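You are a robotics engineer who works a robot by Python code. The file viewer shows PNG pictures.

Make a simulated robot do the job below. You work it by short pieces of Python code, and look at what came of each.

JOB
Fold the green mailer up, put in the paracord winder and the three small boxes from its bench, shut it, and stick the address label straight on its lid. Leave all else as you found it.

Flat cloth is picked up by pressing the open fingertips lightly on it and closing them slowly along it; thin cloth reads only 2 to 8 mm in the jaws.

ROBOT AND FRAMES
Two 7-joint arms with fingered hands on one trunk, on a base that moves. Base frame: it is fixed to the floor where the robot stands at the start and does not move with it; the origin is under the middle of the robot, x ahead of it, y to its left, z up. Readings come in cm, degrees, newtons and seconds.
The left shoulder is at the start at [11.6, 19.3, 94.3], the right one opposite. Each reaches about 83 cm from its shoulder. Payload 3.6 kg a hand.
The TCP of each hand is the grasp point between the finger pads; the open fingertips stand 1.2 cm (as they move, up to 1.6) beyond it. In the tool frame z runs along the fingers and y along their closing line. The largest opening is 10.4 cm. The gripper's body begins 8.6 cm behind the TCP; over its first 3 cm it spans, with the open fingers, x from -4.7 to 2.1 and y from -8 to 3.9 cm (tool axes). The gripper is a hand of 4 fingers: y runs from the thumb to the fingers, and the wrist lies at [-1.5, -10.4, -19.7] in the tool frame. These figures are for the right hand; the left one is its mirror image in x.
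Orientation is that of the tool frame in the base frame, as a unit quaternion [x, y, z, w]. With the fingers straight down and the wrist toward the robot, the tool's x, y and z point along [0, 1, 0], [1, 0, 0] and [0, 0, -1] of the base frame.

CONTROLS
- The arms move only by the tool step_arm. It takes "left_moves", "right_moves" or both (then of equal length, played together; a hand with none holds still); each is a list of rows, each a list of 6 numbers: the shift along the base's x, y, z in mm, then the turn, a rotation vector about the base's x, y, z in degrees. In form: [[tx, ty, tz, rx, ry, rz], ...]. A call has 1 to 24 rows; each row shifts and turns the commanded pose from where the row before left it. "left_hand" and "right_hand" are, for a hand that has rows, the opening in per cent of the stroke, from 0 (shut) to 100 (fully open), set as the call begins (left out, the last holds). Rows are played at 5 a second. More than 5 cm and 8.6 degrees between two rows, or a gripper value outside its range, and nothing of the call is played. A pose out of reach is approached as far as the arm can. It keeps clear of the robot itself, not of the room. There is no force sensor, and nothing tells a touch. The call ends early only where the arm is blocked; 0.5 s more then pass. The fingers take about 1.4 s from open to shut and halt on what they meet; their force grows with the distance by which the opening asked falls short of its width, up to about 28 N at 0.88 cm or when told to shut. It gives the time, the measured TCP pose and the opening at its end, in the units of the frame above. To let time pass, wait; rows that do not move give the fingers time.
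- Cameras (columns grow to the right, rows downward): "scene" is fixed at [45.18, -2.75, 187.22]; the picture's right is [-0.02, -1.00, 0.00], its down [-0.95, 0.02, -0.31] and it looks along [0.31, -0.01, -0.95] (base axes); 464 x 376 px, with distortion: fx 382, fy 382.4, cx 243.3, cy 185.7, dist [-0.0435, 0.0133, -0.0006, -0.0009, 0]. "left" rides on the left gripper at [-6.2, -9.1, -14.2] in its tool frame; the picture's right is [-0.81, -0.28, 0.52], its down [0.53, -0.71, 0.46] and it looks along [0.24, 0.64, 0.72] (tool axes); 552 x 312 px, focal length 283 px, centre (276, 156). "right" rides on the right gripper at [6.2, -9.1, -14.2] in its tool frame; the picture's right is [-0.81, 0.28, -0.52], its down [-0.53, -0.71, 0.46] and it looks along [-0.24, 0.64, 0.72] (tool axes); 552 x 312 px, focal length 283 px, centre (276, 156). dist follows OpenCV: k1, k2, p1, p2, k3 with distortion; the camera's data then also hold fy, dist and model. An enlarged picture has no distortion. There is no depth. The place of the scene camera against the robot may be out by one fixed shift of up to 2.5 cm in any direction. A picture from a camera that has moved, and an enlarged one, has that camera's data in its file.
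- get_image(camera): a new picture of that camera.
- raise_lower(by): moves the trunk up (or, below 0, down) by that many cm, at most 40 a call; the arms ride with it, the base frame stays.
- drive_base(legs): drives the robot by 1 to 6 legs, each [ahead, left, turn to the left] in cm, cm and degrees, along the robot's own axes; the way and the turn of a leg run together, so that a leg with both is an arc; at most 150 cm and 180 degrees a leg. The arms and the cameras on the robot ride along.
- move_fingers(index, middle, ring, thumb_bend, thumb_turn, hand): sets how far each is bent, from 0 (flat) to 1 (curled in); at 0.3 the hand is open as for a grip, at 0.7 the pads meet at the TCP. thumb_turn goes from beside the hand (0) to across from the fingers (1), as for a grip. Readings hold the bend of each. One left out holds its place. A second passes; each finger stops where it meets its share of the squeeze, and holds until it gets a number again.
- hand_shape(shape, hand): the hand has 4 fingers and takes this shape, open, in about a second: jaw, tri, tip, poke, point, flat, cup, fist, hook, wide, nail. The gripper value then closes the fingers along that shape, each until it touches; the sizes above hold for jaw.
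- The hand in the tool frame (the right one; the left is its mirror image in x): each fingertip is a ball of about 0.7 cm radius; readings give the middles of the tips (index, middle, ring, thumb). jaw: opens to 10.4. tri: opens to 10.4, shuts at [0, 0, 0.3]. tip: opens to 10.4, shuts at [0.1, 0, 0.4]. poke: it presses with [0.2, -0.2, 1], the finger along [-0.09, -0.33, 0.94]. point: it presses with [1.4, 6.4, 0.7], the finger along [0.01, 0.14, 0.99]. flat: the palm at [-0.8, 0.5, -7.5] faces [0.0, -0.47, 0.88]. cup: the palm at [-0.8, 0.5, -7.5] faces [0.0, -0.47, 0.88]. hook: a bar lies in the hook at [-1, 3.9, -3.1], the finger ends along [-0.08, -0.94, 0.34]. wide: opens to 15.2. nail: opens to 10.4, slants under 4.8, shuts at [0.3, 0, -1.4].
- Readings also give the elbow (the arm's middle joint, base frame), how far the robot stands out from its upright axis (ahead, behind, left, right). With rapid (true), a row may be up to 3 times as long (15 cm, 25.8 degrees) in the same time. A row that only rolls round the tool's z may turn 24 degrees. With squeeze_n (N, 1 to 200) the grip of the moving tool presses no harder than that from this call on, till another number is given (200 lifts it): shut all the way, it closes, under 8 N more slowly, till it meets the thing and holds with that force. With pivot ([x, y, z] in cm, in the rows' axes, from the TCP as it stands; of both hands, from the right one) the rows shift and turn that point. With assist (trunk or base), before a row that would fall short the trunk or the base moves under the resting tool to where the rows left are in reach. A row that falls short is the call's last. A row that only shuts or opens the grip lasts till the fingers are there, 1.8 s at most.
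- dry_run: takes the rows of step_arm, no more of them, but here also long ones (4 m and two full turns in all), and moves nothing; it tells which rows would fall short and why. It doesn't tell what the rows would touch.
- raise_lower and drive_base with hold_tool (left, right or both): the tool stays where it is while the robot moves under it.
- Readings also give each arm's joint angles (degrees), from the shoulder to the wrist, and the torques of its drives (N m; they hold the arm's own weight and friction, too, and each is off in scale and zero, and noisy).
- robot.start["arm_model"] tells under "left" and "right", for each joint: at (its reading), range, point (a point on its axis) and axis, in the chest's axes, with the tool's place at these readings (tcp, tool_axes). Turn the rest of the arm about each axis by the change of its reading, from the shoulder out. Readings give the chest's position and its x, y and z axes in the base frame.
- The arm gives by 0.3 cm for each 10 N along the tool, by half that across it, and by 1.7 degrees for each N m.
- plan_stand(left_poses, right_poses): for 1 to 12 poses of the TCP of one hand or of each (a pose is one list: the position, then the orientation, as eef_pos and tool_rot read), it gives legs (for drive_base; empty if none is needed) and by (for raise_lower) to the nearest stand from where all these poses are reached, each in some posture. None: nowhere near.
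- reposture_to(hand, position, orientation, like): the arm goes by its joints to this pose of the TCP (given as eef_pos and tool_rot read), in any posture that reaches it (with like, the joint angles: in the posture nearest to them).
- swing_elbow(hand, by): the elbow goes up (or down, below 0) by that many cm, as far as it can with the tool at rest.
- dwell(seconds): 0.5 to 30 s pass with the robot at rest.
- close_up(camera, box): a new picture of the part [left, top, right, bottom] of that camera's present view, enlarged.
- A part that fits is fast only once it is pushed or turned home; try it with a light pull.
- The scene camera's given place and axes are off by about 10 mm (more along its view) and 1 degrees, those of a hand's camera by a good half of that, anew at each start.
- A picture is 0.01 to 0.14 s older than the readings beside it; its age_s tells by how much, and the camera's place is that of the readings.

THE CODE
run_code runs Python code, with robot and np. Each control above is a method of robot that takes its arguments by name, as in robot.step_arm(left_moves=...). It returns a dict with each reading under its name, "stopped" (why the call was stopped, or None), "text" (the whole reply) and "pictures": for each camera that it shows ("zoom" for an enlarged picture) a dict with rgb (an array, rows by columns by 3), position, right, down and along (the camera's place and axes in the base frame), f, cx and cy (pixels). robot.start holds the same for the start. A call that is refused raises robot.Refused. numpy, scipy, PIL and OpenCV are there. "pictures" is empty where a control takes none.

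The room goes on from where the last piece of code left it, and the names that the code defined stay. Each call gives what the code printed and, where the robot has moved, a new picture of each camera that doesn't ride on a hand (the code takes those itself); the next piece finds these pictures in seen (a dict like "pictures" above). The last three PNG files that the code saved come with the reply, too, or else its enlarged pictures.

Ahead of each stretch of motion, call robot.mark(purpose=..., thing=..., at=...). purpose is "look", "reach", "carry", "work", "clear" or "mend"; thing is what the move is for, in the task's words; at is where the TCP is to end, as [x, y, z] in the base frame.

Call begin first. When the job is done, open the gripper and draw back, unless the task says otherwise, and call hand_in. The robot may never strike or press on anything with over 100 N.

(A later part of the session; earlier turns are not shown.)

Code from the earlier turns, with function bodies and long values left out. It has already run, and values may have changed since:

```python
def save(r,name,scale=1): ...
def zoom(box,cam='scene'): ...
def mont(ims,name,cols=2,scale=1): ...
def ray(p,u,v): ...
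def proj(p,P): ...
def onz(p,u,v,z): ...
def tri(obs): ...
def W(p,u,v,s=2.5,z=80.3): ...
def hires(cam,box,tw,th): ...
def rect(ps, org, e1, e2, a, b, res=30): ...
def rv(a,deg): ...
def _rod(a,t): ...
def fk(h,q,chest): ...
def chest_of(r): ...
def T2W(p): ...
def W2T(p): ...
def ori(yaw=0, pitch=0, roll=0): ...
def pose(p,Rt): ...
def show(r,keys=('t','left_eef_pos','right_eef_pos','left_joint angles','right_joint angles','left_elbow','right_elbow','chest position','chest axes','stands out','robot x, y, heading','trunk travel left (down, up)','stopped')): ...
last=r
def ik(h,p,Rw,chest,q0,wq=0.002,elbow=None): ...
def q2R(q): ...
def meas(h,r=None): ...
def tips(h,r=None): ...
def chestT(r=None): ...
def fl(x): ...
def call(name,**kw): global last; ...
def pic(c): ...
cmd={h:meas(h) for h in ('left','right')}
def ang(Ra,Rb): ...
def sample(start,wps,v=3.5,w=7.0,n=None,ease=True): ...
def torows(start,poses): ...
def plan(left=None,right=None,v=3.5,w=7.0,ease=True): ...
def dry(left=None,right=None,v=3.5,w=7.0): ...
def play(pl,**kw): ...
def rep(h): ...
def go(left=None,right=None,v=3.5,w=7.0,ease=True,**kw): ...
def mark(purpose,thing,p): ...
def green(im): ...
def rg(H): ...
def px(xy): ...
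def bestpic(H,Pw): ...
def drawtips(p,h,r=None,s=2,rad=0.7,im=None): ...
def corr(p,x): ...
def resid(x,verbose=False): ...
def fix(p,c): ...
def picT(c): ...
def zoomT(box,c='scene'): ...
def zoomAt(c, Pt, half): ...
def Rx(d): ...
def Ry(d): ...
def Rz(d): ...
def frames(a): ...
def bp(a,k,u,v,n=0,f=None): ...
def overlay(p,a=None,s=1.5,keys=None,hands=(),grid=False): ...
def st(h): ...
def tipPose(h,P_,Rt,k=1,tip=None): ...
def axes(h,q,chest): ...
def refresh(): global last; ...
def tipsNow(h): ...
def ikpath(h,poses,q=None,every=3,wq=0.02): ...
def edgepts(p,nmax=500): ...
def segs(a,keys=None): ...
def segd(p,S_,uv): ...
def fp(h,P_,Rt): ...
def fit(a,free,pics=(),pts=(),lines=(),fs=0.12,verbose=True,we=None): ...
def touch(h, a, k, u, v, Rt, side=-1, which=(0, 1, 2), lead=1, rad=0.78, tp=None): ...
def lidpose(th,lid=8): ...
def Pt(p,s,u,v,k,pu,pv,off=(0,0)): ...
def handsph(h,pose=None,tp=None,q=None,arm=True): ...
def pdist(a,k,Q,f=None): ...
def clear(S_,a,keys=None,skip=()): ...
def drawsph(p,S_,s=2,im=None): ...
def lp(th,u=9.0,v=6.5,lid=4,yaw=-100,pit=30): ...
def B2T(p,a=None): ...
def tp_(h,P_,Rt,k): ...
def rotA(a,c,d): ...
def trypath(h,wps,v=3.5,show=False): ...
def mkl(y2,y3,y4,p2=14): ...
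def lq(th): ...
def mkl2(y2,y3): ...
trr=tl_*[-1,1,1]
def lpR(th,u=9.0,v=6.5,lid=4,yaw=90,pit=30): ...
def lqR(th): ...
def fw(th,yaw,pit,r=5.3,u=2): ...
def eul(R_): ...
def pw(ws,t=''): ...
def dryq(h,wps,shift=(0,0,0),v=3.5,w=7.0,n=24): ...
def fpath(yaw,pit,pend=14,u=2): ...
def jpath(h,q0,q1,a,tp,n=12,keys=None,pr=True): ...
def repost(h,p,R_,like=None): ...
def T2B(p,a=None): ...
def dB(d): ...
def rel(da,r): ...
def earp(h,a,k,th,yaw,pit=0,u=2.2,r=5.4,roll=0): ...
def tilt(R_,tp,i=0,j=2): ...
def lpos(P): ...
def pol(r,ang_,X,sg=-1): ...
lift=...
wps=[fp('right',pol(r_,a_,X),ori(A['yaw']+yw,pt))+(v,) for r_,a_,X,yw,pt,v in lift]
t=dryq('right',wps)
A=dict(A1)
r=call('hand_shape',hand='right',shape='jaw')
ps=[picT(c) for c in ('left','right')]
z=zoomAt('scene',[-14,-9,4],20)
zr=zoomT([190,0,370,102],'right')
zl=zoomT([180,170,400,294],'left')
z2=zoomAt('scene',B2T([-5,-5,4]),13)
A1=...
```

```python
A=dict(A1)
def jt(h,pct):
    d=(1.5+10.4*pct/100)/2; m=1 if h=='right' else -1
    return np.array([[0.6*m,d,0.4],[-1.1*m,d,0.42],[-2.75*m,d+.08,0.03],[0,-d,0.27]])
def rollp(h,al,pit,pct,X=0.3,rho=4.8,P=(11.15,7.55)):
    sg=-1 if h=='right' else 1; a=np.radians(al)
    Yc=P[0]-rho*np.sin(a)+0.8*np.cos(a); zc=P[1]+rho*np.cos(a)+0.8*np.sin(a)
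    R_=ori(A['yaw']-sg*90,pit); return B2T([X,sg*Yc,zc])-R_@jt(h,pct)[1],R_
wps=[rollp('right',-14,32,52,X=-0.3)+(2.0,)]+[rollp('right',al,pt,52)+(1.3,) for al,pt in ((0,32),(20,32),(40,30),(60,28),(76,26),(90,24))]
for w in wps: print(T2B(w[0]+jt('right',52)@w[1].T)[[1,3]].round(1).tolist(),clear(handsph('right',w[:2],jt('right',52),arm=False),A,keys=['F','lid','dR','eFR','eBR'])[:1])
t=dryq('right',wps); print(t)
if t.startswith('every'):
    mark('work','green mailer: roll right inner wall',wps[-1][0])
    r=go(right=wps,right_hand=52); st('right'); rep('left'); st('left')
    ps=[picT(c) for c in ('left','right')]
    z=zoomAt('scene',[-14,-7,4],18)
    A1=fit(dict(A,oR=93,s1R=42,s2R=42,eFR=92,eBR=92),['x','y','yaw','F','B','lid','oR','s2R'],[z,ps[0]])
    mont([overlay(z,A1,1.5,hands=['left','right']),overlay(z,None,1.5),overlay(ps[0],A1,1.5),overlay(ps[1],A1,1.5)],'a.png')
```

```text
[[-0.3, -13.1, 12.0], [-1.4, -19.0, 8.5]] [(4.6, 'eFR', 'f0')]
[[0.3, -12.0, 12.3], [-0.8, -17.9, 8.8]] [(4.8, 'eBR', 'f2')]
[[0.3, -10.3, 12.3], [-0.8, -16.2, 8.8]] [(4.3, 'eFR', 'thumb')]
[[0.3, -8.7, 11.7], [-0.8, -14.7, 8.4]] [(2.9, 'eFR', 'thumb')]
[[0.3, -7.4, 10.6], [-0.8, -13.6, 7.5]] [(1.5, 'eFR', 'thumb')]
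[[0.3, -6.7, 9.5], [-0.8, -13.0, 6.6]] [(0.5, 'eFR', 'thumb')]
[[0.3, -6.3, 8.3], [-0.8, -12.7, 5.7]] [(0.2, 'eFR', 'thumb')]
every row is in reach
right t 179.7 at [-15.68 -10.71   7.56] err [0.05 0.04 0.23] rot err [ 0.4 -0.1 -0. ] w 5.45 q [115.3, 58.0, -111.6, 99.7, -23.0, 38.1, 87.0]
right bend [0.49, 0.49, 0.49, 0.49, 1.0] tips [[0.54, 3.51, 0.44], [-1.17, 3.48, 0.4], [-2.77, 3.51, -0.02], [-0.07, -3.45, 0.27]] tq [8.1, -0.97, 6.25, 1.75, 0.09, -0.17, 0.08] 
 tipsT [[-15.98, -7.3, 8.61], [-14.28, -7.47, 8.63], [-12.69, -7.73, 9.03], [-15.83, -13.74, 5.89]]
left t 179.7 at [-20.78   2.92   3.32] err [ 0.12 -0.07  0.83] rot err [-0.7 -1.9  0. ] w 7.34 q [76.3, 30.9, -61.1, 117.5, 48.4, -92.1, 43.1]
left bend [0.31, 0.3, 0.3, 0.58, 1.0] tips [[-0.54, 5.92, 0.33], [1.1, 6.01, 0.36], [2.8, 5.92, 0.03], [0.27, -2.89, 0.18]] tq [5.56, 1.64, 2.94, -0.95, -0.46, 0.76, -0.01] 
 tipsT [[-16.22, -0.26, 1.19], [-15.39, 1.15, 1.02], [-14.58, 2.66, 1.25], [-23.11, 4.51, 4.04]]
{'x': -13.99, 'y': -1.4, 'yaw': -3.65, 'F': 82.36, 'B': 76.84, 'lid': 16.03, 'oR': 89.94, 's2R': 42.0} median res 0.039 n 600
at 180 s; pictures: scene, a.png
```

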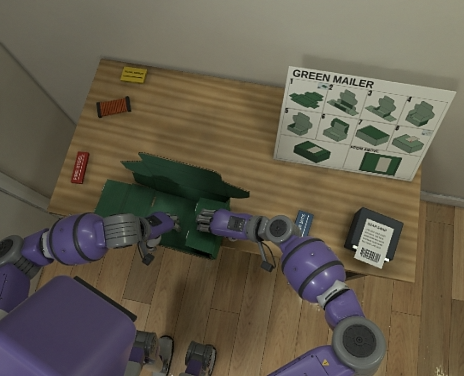

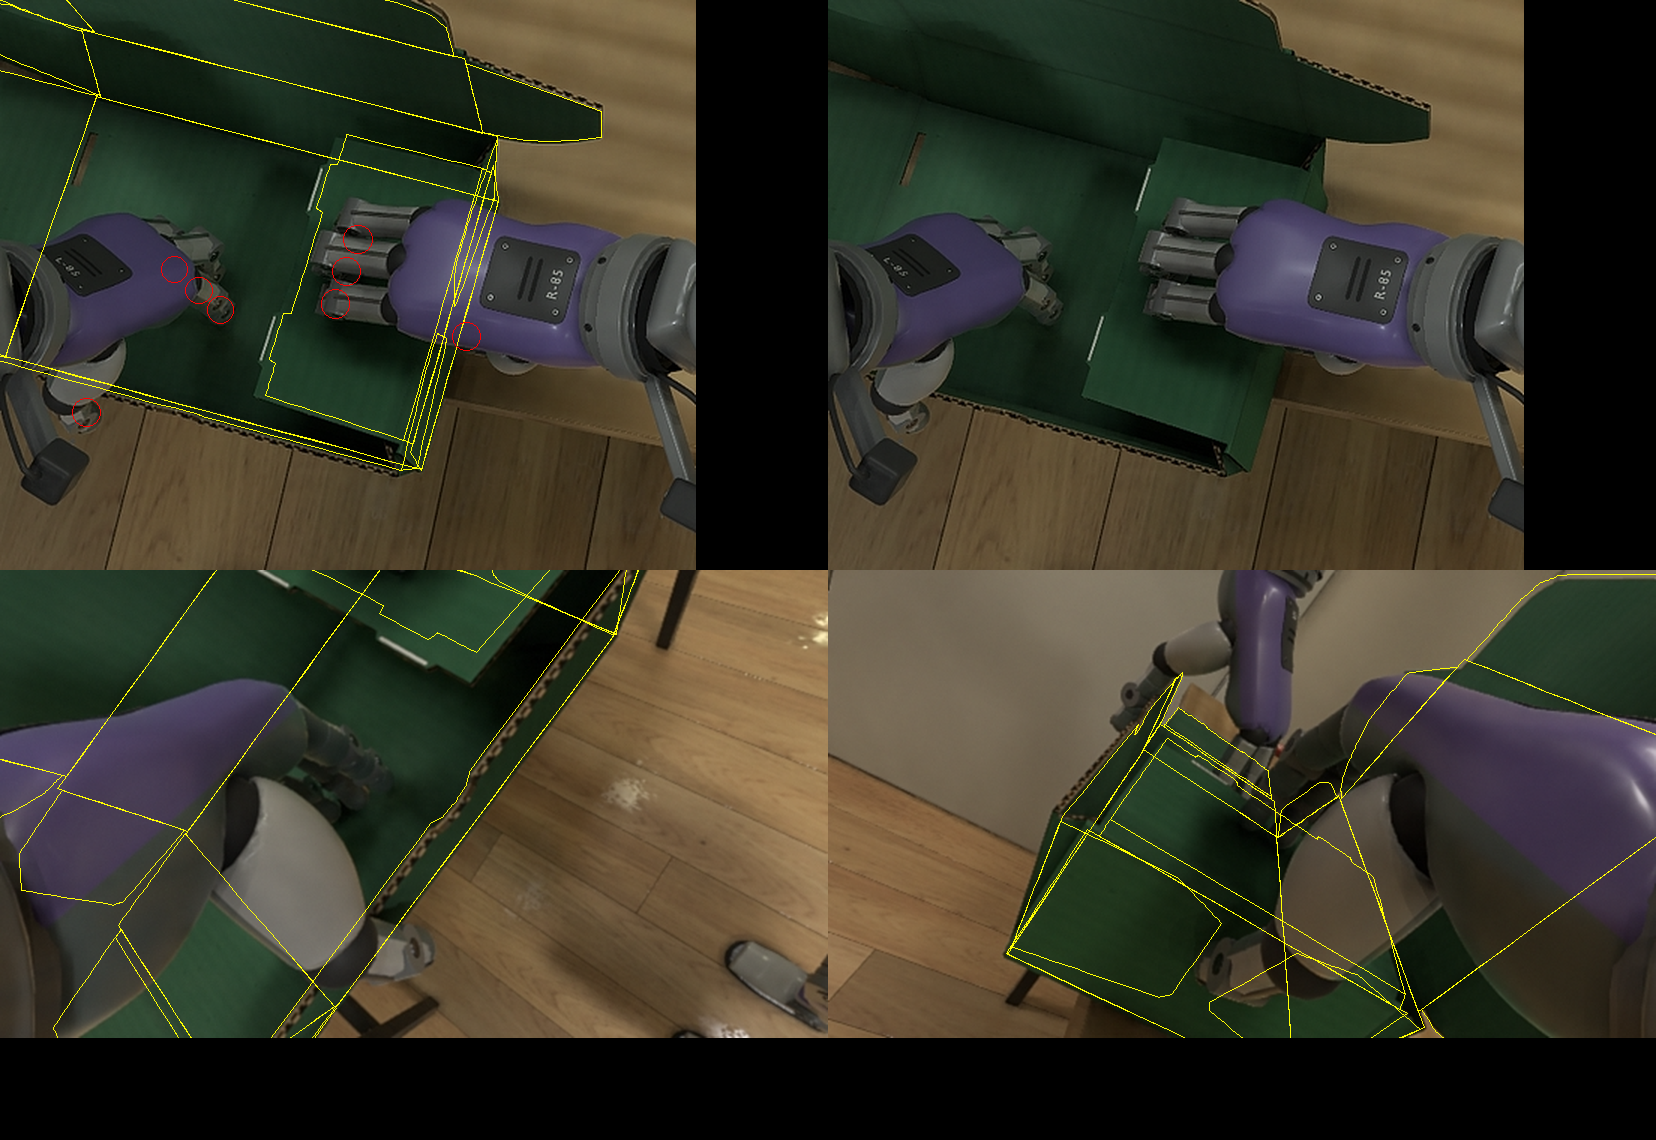

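```python
pts=[Pt(z,1.5,256,396,'iR',-6.82,7.05),Pt(z,1.5,335,138,'iR',6.82,7.05),Pt(ps[0],1.5,472,115,'iR',-6.82,7.05),Pt(z,1.5,422,470,'oR',-7.52,0),Pt(ps[1],1.5,178,385,'oR',-7.52,0)]
A1=fit(dict(A1,oR=95,s1R=42,s2R=42,y=-1.2),['x','y','yaw','F','B','oR','s1R','s2R'],[z,ps[0],ps[1]],pts)
zr=zoomT([100,130,300,243],'right'); z2=zoomAt('scene',B2T([0,-10,6]),11)
mont([overlay(z2,A1,1.5,hands=['right']),overlay(z2,None,1.5),overlay(zr,A1,1.5,hands=['right']),overlay(zr,None,1.5)],'a.png')
print(T2B(tips('right'),A1).round(2))
```

```text
{'x': -14.02, 'y': -1.45, 'yaw': -3.51, 'F': 81.97, 'B': 76.85, 'oR': 94.79, 's1R': 44.96, 's2R': 41.71} median res 0.024 n 910
[[ -1.6   -5.96   8.61]
 [  0.11  -6.02   8.63]
 [  1.71  -6.18   9.03]
 [ -1.05 -12.37   5.89]]
at 180 s; pictures: a.png
```

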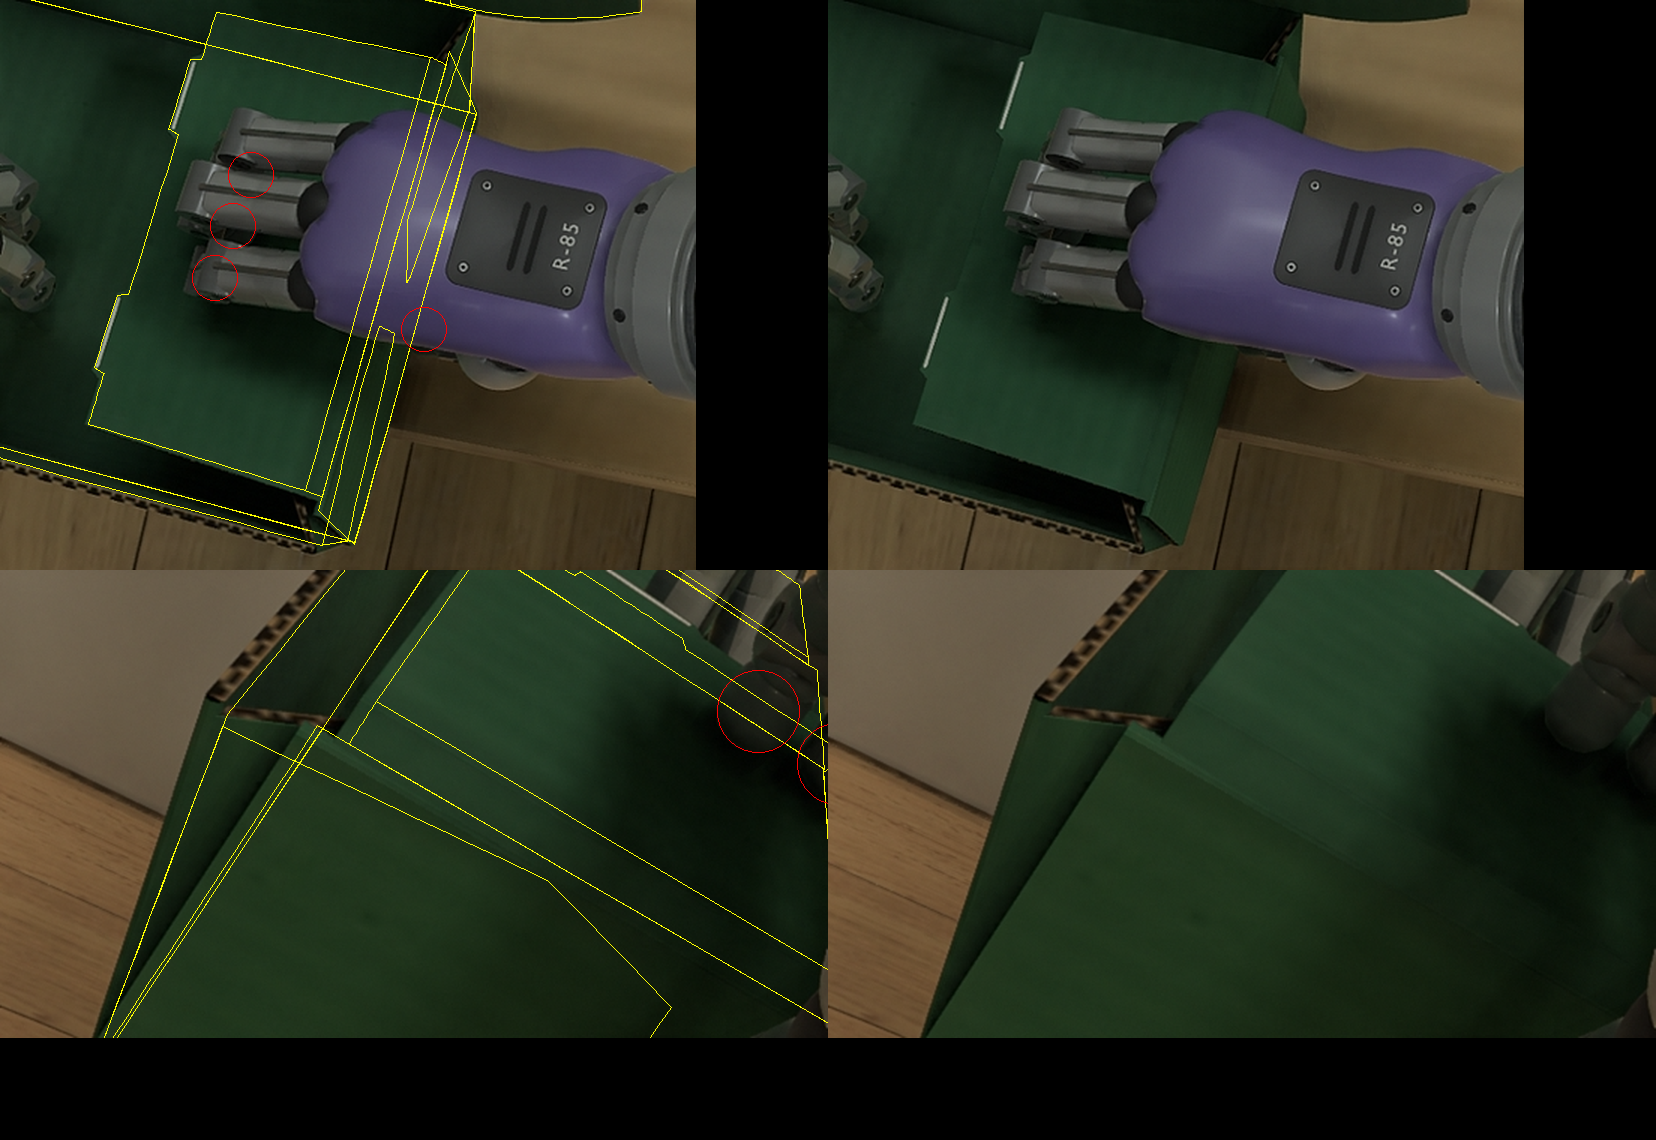

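```python
A=dict(A1)
def rstep(h,al,pit,s2,Yt=12.45,rho=4.5,X=0.2):
    sg=-1 if h=='right' else 1; a=np.radians(al)
    Yc=s2[0]-rho*np.sin(a)+0.8*np.cos(a); zc=s2[1]+rho*np.cos(a)+0.8*np.sin(a)
    d=(Yt-Yc)/np.cos(np.radians(pit)); pct=(d-1.5)/10.4*100
    R_=ori(A['yaw']-sg*90,pit); return (B2T([X,sg*Yc,zc])-R_@jt(h,pct)[1],R_),float(round(pct,1))
mark('work','green mailer: roll right inner wall down',B2T([0,-11.2,3.2]))
for al,pt,s2,Yt in ((104,22,(11.05,7.78),12.6),(124,15,(11.0,7.7),12.55)):
    w,pct=rstep('right',al,pt,s2,Yt); print(pct)
    r=go(right=[w+(1.2,)],right_hand=pct,ease=False)
st('right'); rep('left')
ps=[picT(c) for c in ('left','right')]
z2=zoomAt('scene',B2T([0,-9,6]),12); zr=zoomT([100,130,340,266],'right')
A1=fit(dict(A,oR=91,s1R=60,s2R=60),['x','y','yaw','F','B','oR','s2R'],[z2,ps[0],ps[1]])
mont([overlay(z2,A1,1.5,hands=['right']),overlay(z2,None,1.5),overlay(ps[0],A1,1.5),overlay(ps[1],None,1.5)],'a.png')
print(T2B(tips('right'),A1).round(2))
```

```text
48.9
right t 180.5 at [-15.56 -10.88   7.07] err [-0.05  0.21  0.45] rot err [ 0.7 -0.4  0.1] w 4.84 q [116.1, 57.1, -112.6, 98.8, -24.4, 38.6, 87.7]
42.6
right t 181.3 at [-15.54 -10.98   7.39] err [-0.02  0.19  1.9 ] rot err [ 2.4 -0.4  0.2] w 4.97 q [121.7, 55.1, -117.2, 100.1, -29.6, 37.0, 95.0]
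right bend [0.5, 0.5, 0.53, 0.51, 1.0] tips [[0.72, 3.17, 0.4], [-0.98, 3.33, 0.25], [-2.73, 2.97, -0.01], [0.03, -3.13, 0.3]] tq [-0.23, -1.55, -5.58, -2.06, -3.29, -1.33, -0.43] 
 tipsT [[-16.08, -7.8, 7.96], [-14.38, -7.8, 8.15], [-12.65, -8.32, 8.3], [-15.74, -13.87, 6.16]]
left t 181.3 at [-20.91   2.98   3.33] err [-0.   -0.    0.84] rot err [-0.5 -1.9  0.1] w 7.24 q [76.2, 30.8, -61.2, 117.3, 48.4, -92.1, 43.1]
{'x': -13.91, 'y': -1.53, 'yaw': -3.97, 'F': 81.67, 'B': 76.66, 'oR': 94.4, 's2R': 67.12} median res 0.072 n 900
[[ -1.73  -6.41   7.96]
 [ -0.03  -6.28   8.15]
 [  1.73  -6.69   8.3 ]
 [ -0.96 -12.44   6.16]]
at 181 s; pictures: scene, a.png
```

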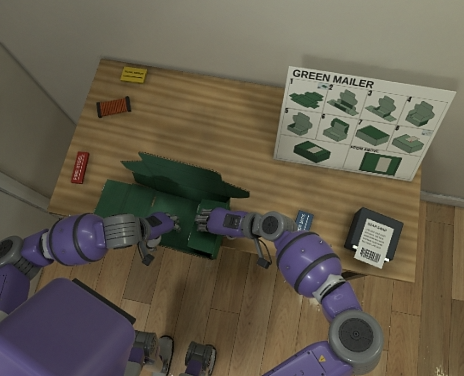

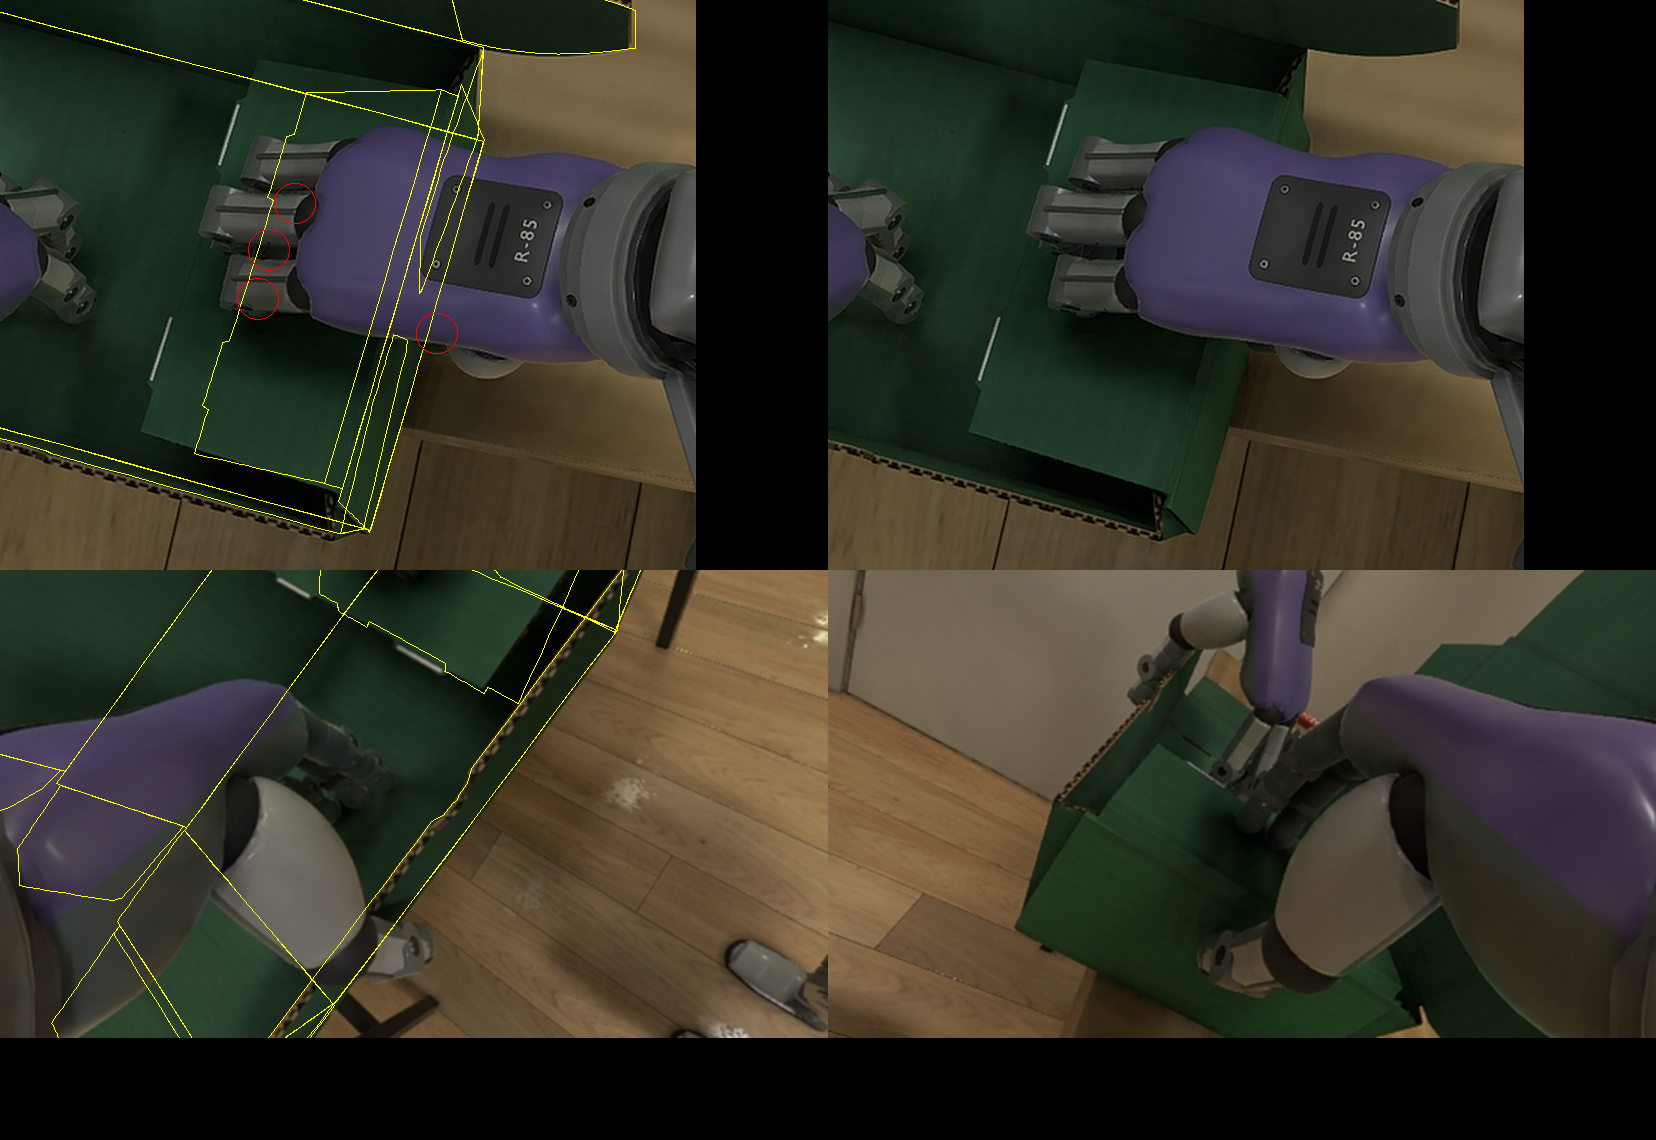

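```python
mark('mend','green mailer: free the ears under the right inner wall',B2T([0,-9.5,8.5]))
w,pct=rstep('right',70,22,(10.45,7.85),12.45,rho=4.3); print(pct)
r=go(right=[w+(1.8,)],right_hand=pct,ease=False)
w,pct=rstep('right',78,22,(11.08,7.87),12.33,rho=4.3); print(pct)
r=go(right=[w+(1.2,)],right_hand=pct,ease=False)
st('right'); rep('left')
ps=[picT(c) for c in ('left','right')]
z2=zoomAt('scene',B2T([0,-9,6]),12); zr=zoomT([100,130,340,266],'right')
A1=fit(dict(A,oR=90,s1R=40,s2R=38),['x','y','yaw','F','B','oR','s2R'],[z2,ps[0],ps[1]])
mont([overlay(z2,A1,1.5,hands=['right']),overlay(z2,None,1.5),overlay(ps[0],A1,1.5),overlay(zr,None,1.5)],'a.png')
print(T2B(tips('right'),A1).round(2))
```

```text
45.4
right t 182.4 at [-15.55 -11.08   9.2 ] err [-0.04  0.02 -0.1 ] rot err [ 0.  -0.1  0.1] w 4.69 q [120.0, 58.0, -113.4, 100.6, -26.1, 39.4, 92.1]
40.4
right t 183.2 at [-15.58 -11.18   8.81] err [-0.06  0.04 -0.06] rot err [-0.1 -0.1  0.2] w 4.0 q [119.4, 57.9, -113.3, 100.2, -26.0, 39.5, 91.4]
right bend [0.57, 0.55, 0.58, 0.55, 1.0] tips [[0.56, 2.56, 0.33], [-1.15, 2.68, 0.34], [-2.79, 2.23, 0.01], [-0.05, -2.44, 0.21]] tq [9.24, -0.37, 8.91, 1.2, 0.77, 0.03, 0.11] 
 tipsT [[-16.0, -8.65, 9.46], [-14.28, -8.63, 9.5], [-12.68, -9.27, 9.64], [-15.65, -13.36, 7.71]]
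left t 183.2 at [-20.74   2.94   3.23] err [ 0.17 -0.05  0.74] rot err [-0.5 -1.9 -0. ] w 6.62 q [76.3, 30.8, -61.1, 117.5, 48.5, -92.2, 43.1]
{'x': -13.8, 'y': -1.51, 'yaw': -3.9, 'F': 84.51, 'B': 76.79, 'oR': 84.38, 's2R': 28.68} median res 0.064 n 900
[[ -1.71  -7.27   9.46]
 [  0.    -7.14   9.5 ]
 [  1.65  -7.66   9.64]
 [ -1.05 -11.95   7.71]]
at 183 s; pictures: scene, a.png
```

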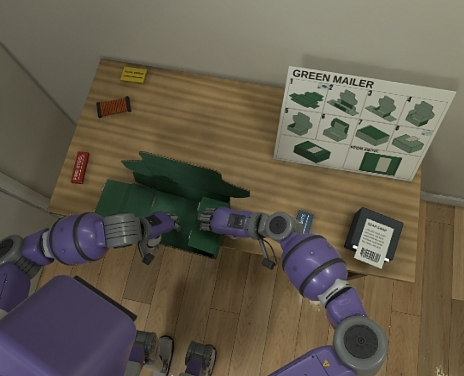

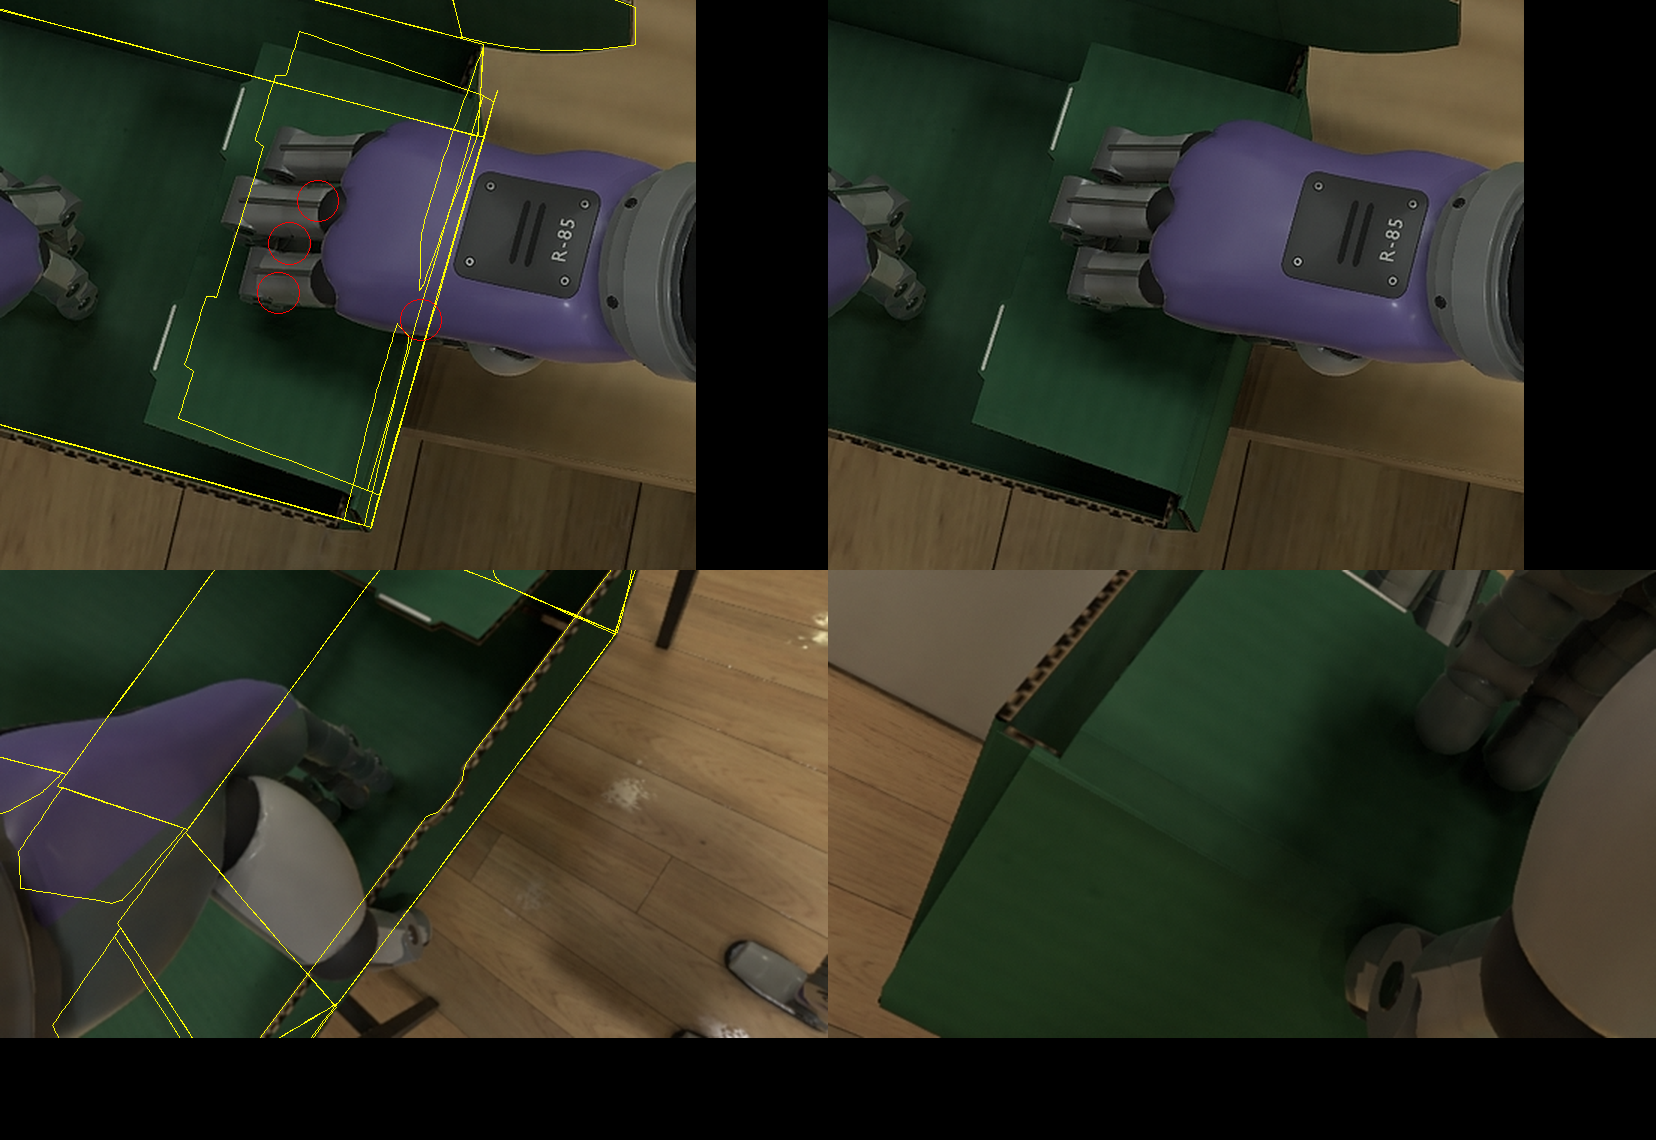

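```python
pts=[Pt(z2,1.5,145,422,'iR',-6.82,7.05),Pt(z2,1.5,263,43,'iR',6.82,7.05),Pt(ps[0],1.5,483,72,'iR',-6.82,7.05),Pt(z2,1.5,370,531,'oR',-7.52,0),Pt(zr,1.5,52,431,'oR',-7.52,0),Pt(zr,1.5,203,182,'oR',-7.52,7.4),Pt(zr,1.5,168,146,'F',-11.28,7.2)]
A1=fit(dict(A,oR=92,s1R=40,s2R=38),['x','y','yaw','F','B','oR','s1R','s2R'],[z2,ps[0],zr],pts)
za=zoomAt('scene',B2T([-7,-11,7]),4); zb=zoomAt('scene',B2T([7,-11,7]),4); zl=zoomT([280,0,440,90],'left')
mont([overlay(za,A1,1.2),overlay(za,None,1.2),overlay(zb,A1,1.2),overlay(zb,None,1.2),overlay(zl,A1,1.2),overlay(zl,None,1.2)],'a.png')
r=robot.dry_run(right_moves=[[0]*6]); print(T2B(tipsNow('right'),A1).round(2),T2B(tipsNow('left'),A1).round(2))
```

```text
{'x': -13.86, 'y': -1.51, 'yaw': -3.86, 'F': 84.24, 'B': 76.56, 'oR': 89.69, 's1R': 39.58, 's2R': 42.33} median res 0.024 n 914
[[ -1.53  -7.36   9.5 ]
 [  0.09  -7.2    9.6 ]
 [  1.81  -7.73   9.7 ]
 [ -0.98 -12.09   7.7 ]] [[-2.65  1.07  0.3 ]
 [-1.87  2.65  0.  ]
 [-1.15  4.11  0.3 ]
 [-9.12  5.    3.2 ]]
at 183 s; pictures: scene, a.png
```

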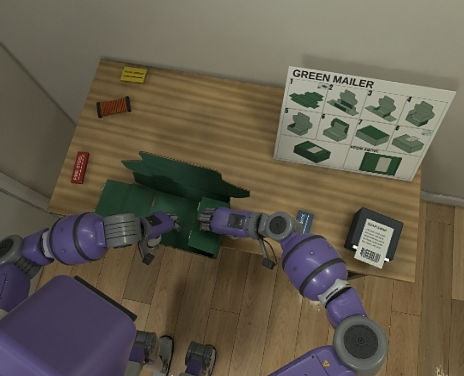

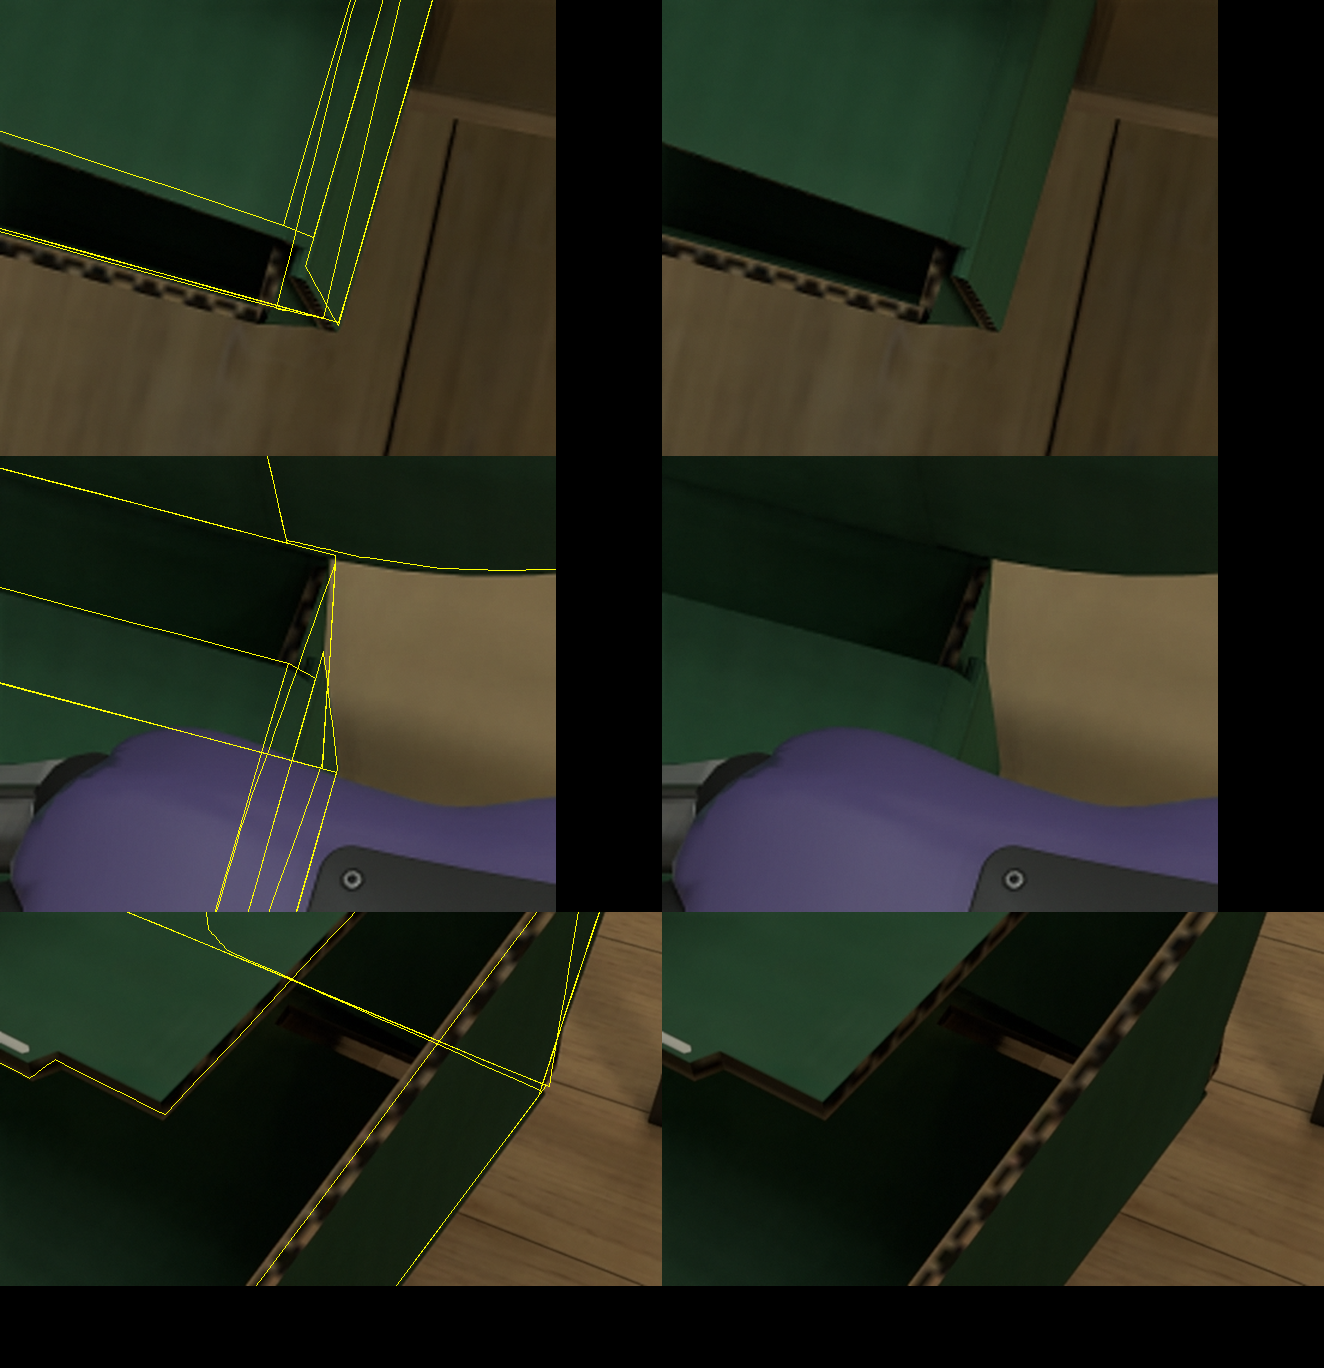

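```python
A=dict(A1)
tpR=np.array(last['right_fingertips'])
def byThumb(h,pit,Yt,ztip,tp,X=0.1):
    sg=-1 if h=='right' else 1
    R_=ori(A['yaw']-sg*90,pit); T_=(tp@R_.T)@Rz(A['yaw'])
    return B2T([X-T_[1,0],sg*Yt-T_[3,1],ztip-T_[1,2]]),R_
mark('work','green mailer: roll right inner wall down',B2T([0,-11.2,3.2]))
for zt,pt in ((8.0,20),(7.0,18),(6.1,16)):
    w=byThumb('right',pt,12.38,zt,tpR)
    r=go(right=[w+(0.8,)],ease=False); print(T2B(tips('right')).round(2).tolist())
    if meas('right')[0][2]-cmd['right'][0][2]>0.4: break
st('right'); rep('left')
def look(h='right',c=(0,-9,6)):
    global ps,z2,za,zb,zr
    ps=[picT(c_) for c_ in ('left','right')]; sg=-1 if h=='right' else 1
    z2=zoomAt('scene',B2T(c),12); zr=zoomT([100,130,340,266] if h=='right' else [212,130,452,266],h)
look()
mont([overlay(z2,None,1.5,hands=['right']),overlay(zr,None,1.5),overlay(ps[0],None,1.5),overlay(ps[1],None,1.5)],'a.png')
```

```text
right t 184.1 at [-15.59 -11.61   7.69] err [ 0.   -0.04  0.29] rot err [ 0.1 -0.3 -0. ] w 3.34 q [119.2, 57.5, -114.5, 100.0, -27.5, 38.4, 92.0]
[[-1.66, -7.77, 8.2], [0.04, -7.74, 8.2], [1.66, -8.51, 8.25], [-1.09, -12.43, 6.59]]
right t 185.2 at [-15.49 -11.5    6.91] err [0.1  0.03 0.41] rot err [ 0.6 -0.3  0. ] w 4.45 q [119.9, 56.6, -115.8, 100.2, -29.2, 37.2, 93.4]
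[[-1.55, -7.33, 7.43], [-0.03, -7.07, 7.56], [1.94, -7.49, 7.84], [-1.0, -12.8, 5.74]]
right bend [0.54, 0.53, 0.54, 0.53, 1.0] tips [[0.6, 2.78, 0.39], [-0.92, 3.06, 0.35], [-2.89, 2.75, -0.04], [0.06, -2.95, 0.24]] tq [6.25, -0.49, 4.73, 0.51, -0.33, -0.06, -0.04] 
 tipsT [[-15.9, -8.71, 7.43], [-14.37, -8.56, 7.56], [-12.43, -9.11, 7.84], [-15.72, -14.21, 5.74]]
left t 185.2 at [-20.75   2.94   3.23] err [ 0.16 -0.05  0.74] rot err [-0.5 -1.9 -0. ] w 6.61 q [76.3, 30.8, -61.1, 117.4, 48.4, -92.2, 43.1]
at 185 s; pictures: scene, a.png
```

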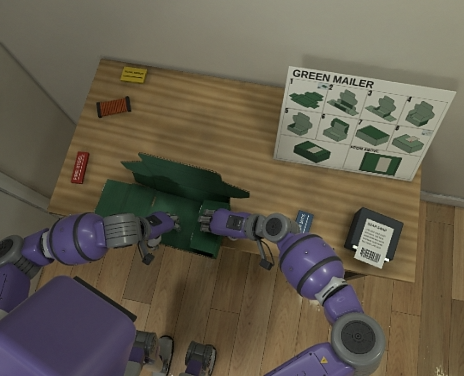

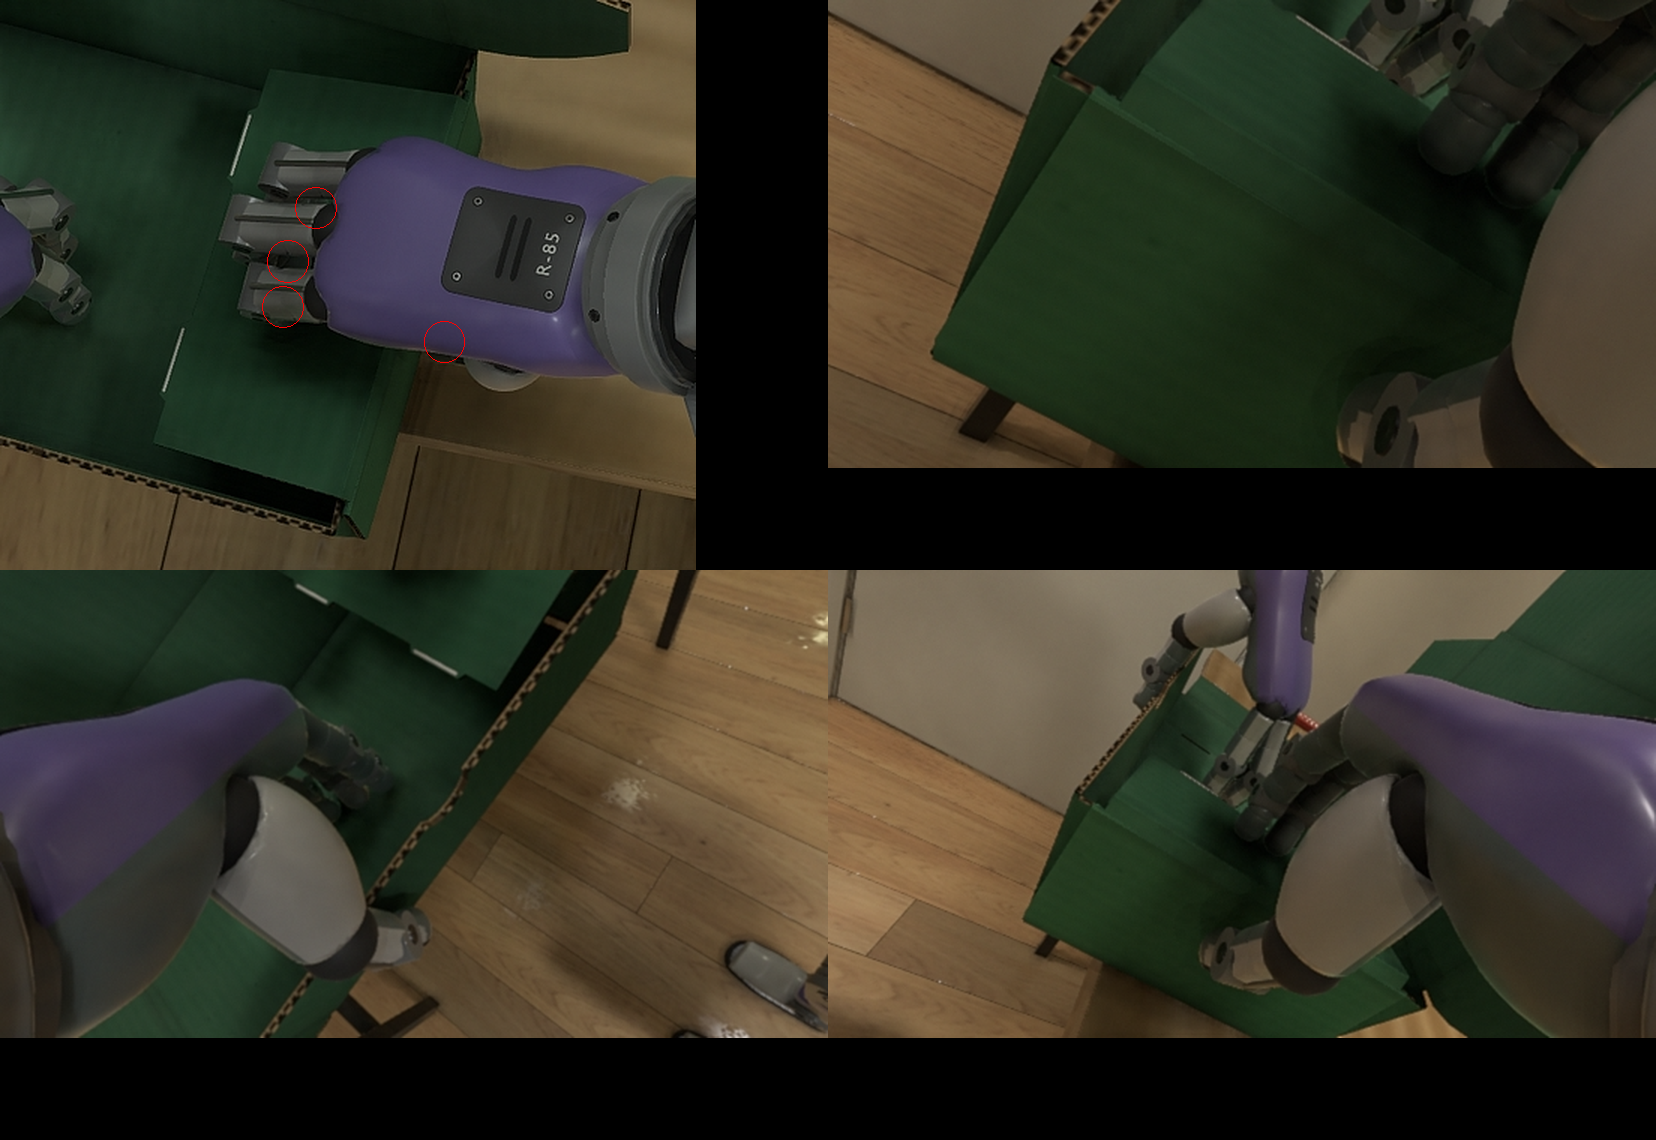

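```python
w,pct=rstep('right',122,15,(11.0,7.72),12.4,rho=3.9,X=0.1); print(pct,T2B(w[0]),T2B(cmd['right'][0]))
r=go(right=[w+(0.6,)],right_hand=pct,ease=False); print(T2B(tips('right')).round(2).tolist()); st('right')
look()
mont([overlay(z2,None,1.5,hands=['right']),overlay(zr,None,1.5),overlay(ps[0],None,1.5),overlay(ps[1],None,1.5)],'a.png')
```

```text
36.7 [-1.   -9.94  6.05] [ -1.05 -10.12   6.5 ]
right t 185.8 at [-15.45 -11.32   6.9 ] err [0.08 0.04 0.85] rot err [ 0.9 -0.3  0.1] w 4.21 q [122.5, 55.0, -118.3, 100.7, -31.9, 36.0, 97.1]
[[-1.53, -7.12, 7.29], [0.12, -6.9, 7.46], [1.86, -7.43, 7.62], [-0.94, -12.16, 6.11]]
right bend [0.54, 0.53, 0.57, 0.55, 1.0] tips [[0.6, 2.78, 0.39], [-1.05, 3.04, 0.29], [-2.79, 2.57, 0.0], [0.02, -2.39, 0.14]] tq [5.17, -0.96, 1.58, -0.43, -1.28, -0.37, -0.14] 
 tipsT [[-15.86, -8.51, 7.29], [-14.2, -8.39, 7.46], [-12.5, -9.04, 7.62], [-15.61, -13.57, 6.11]]
at 186 s; pictures: scene, a.png
```

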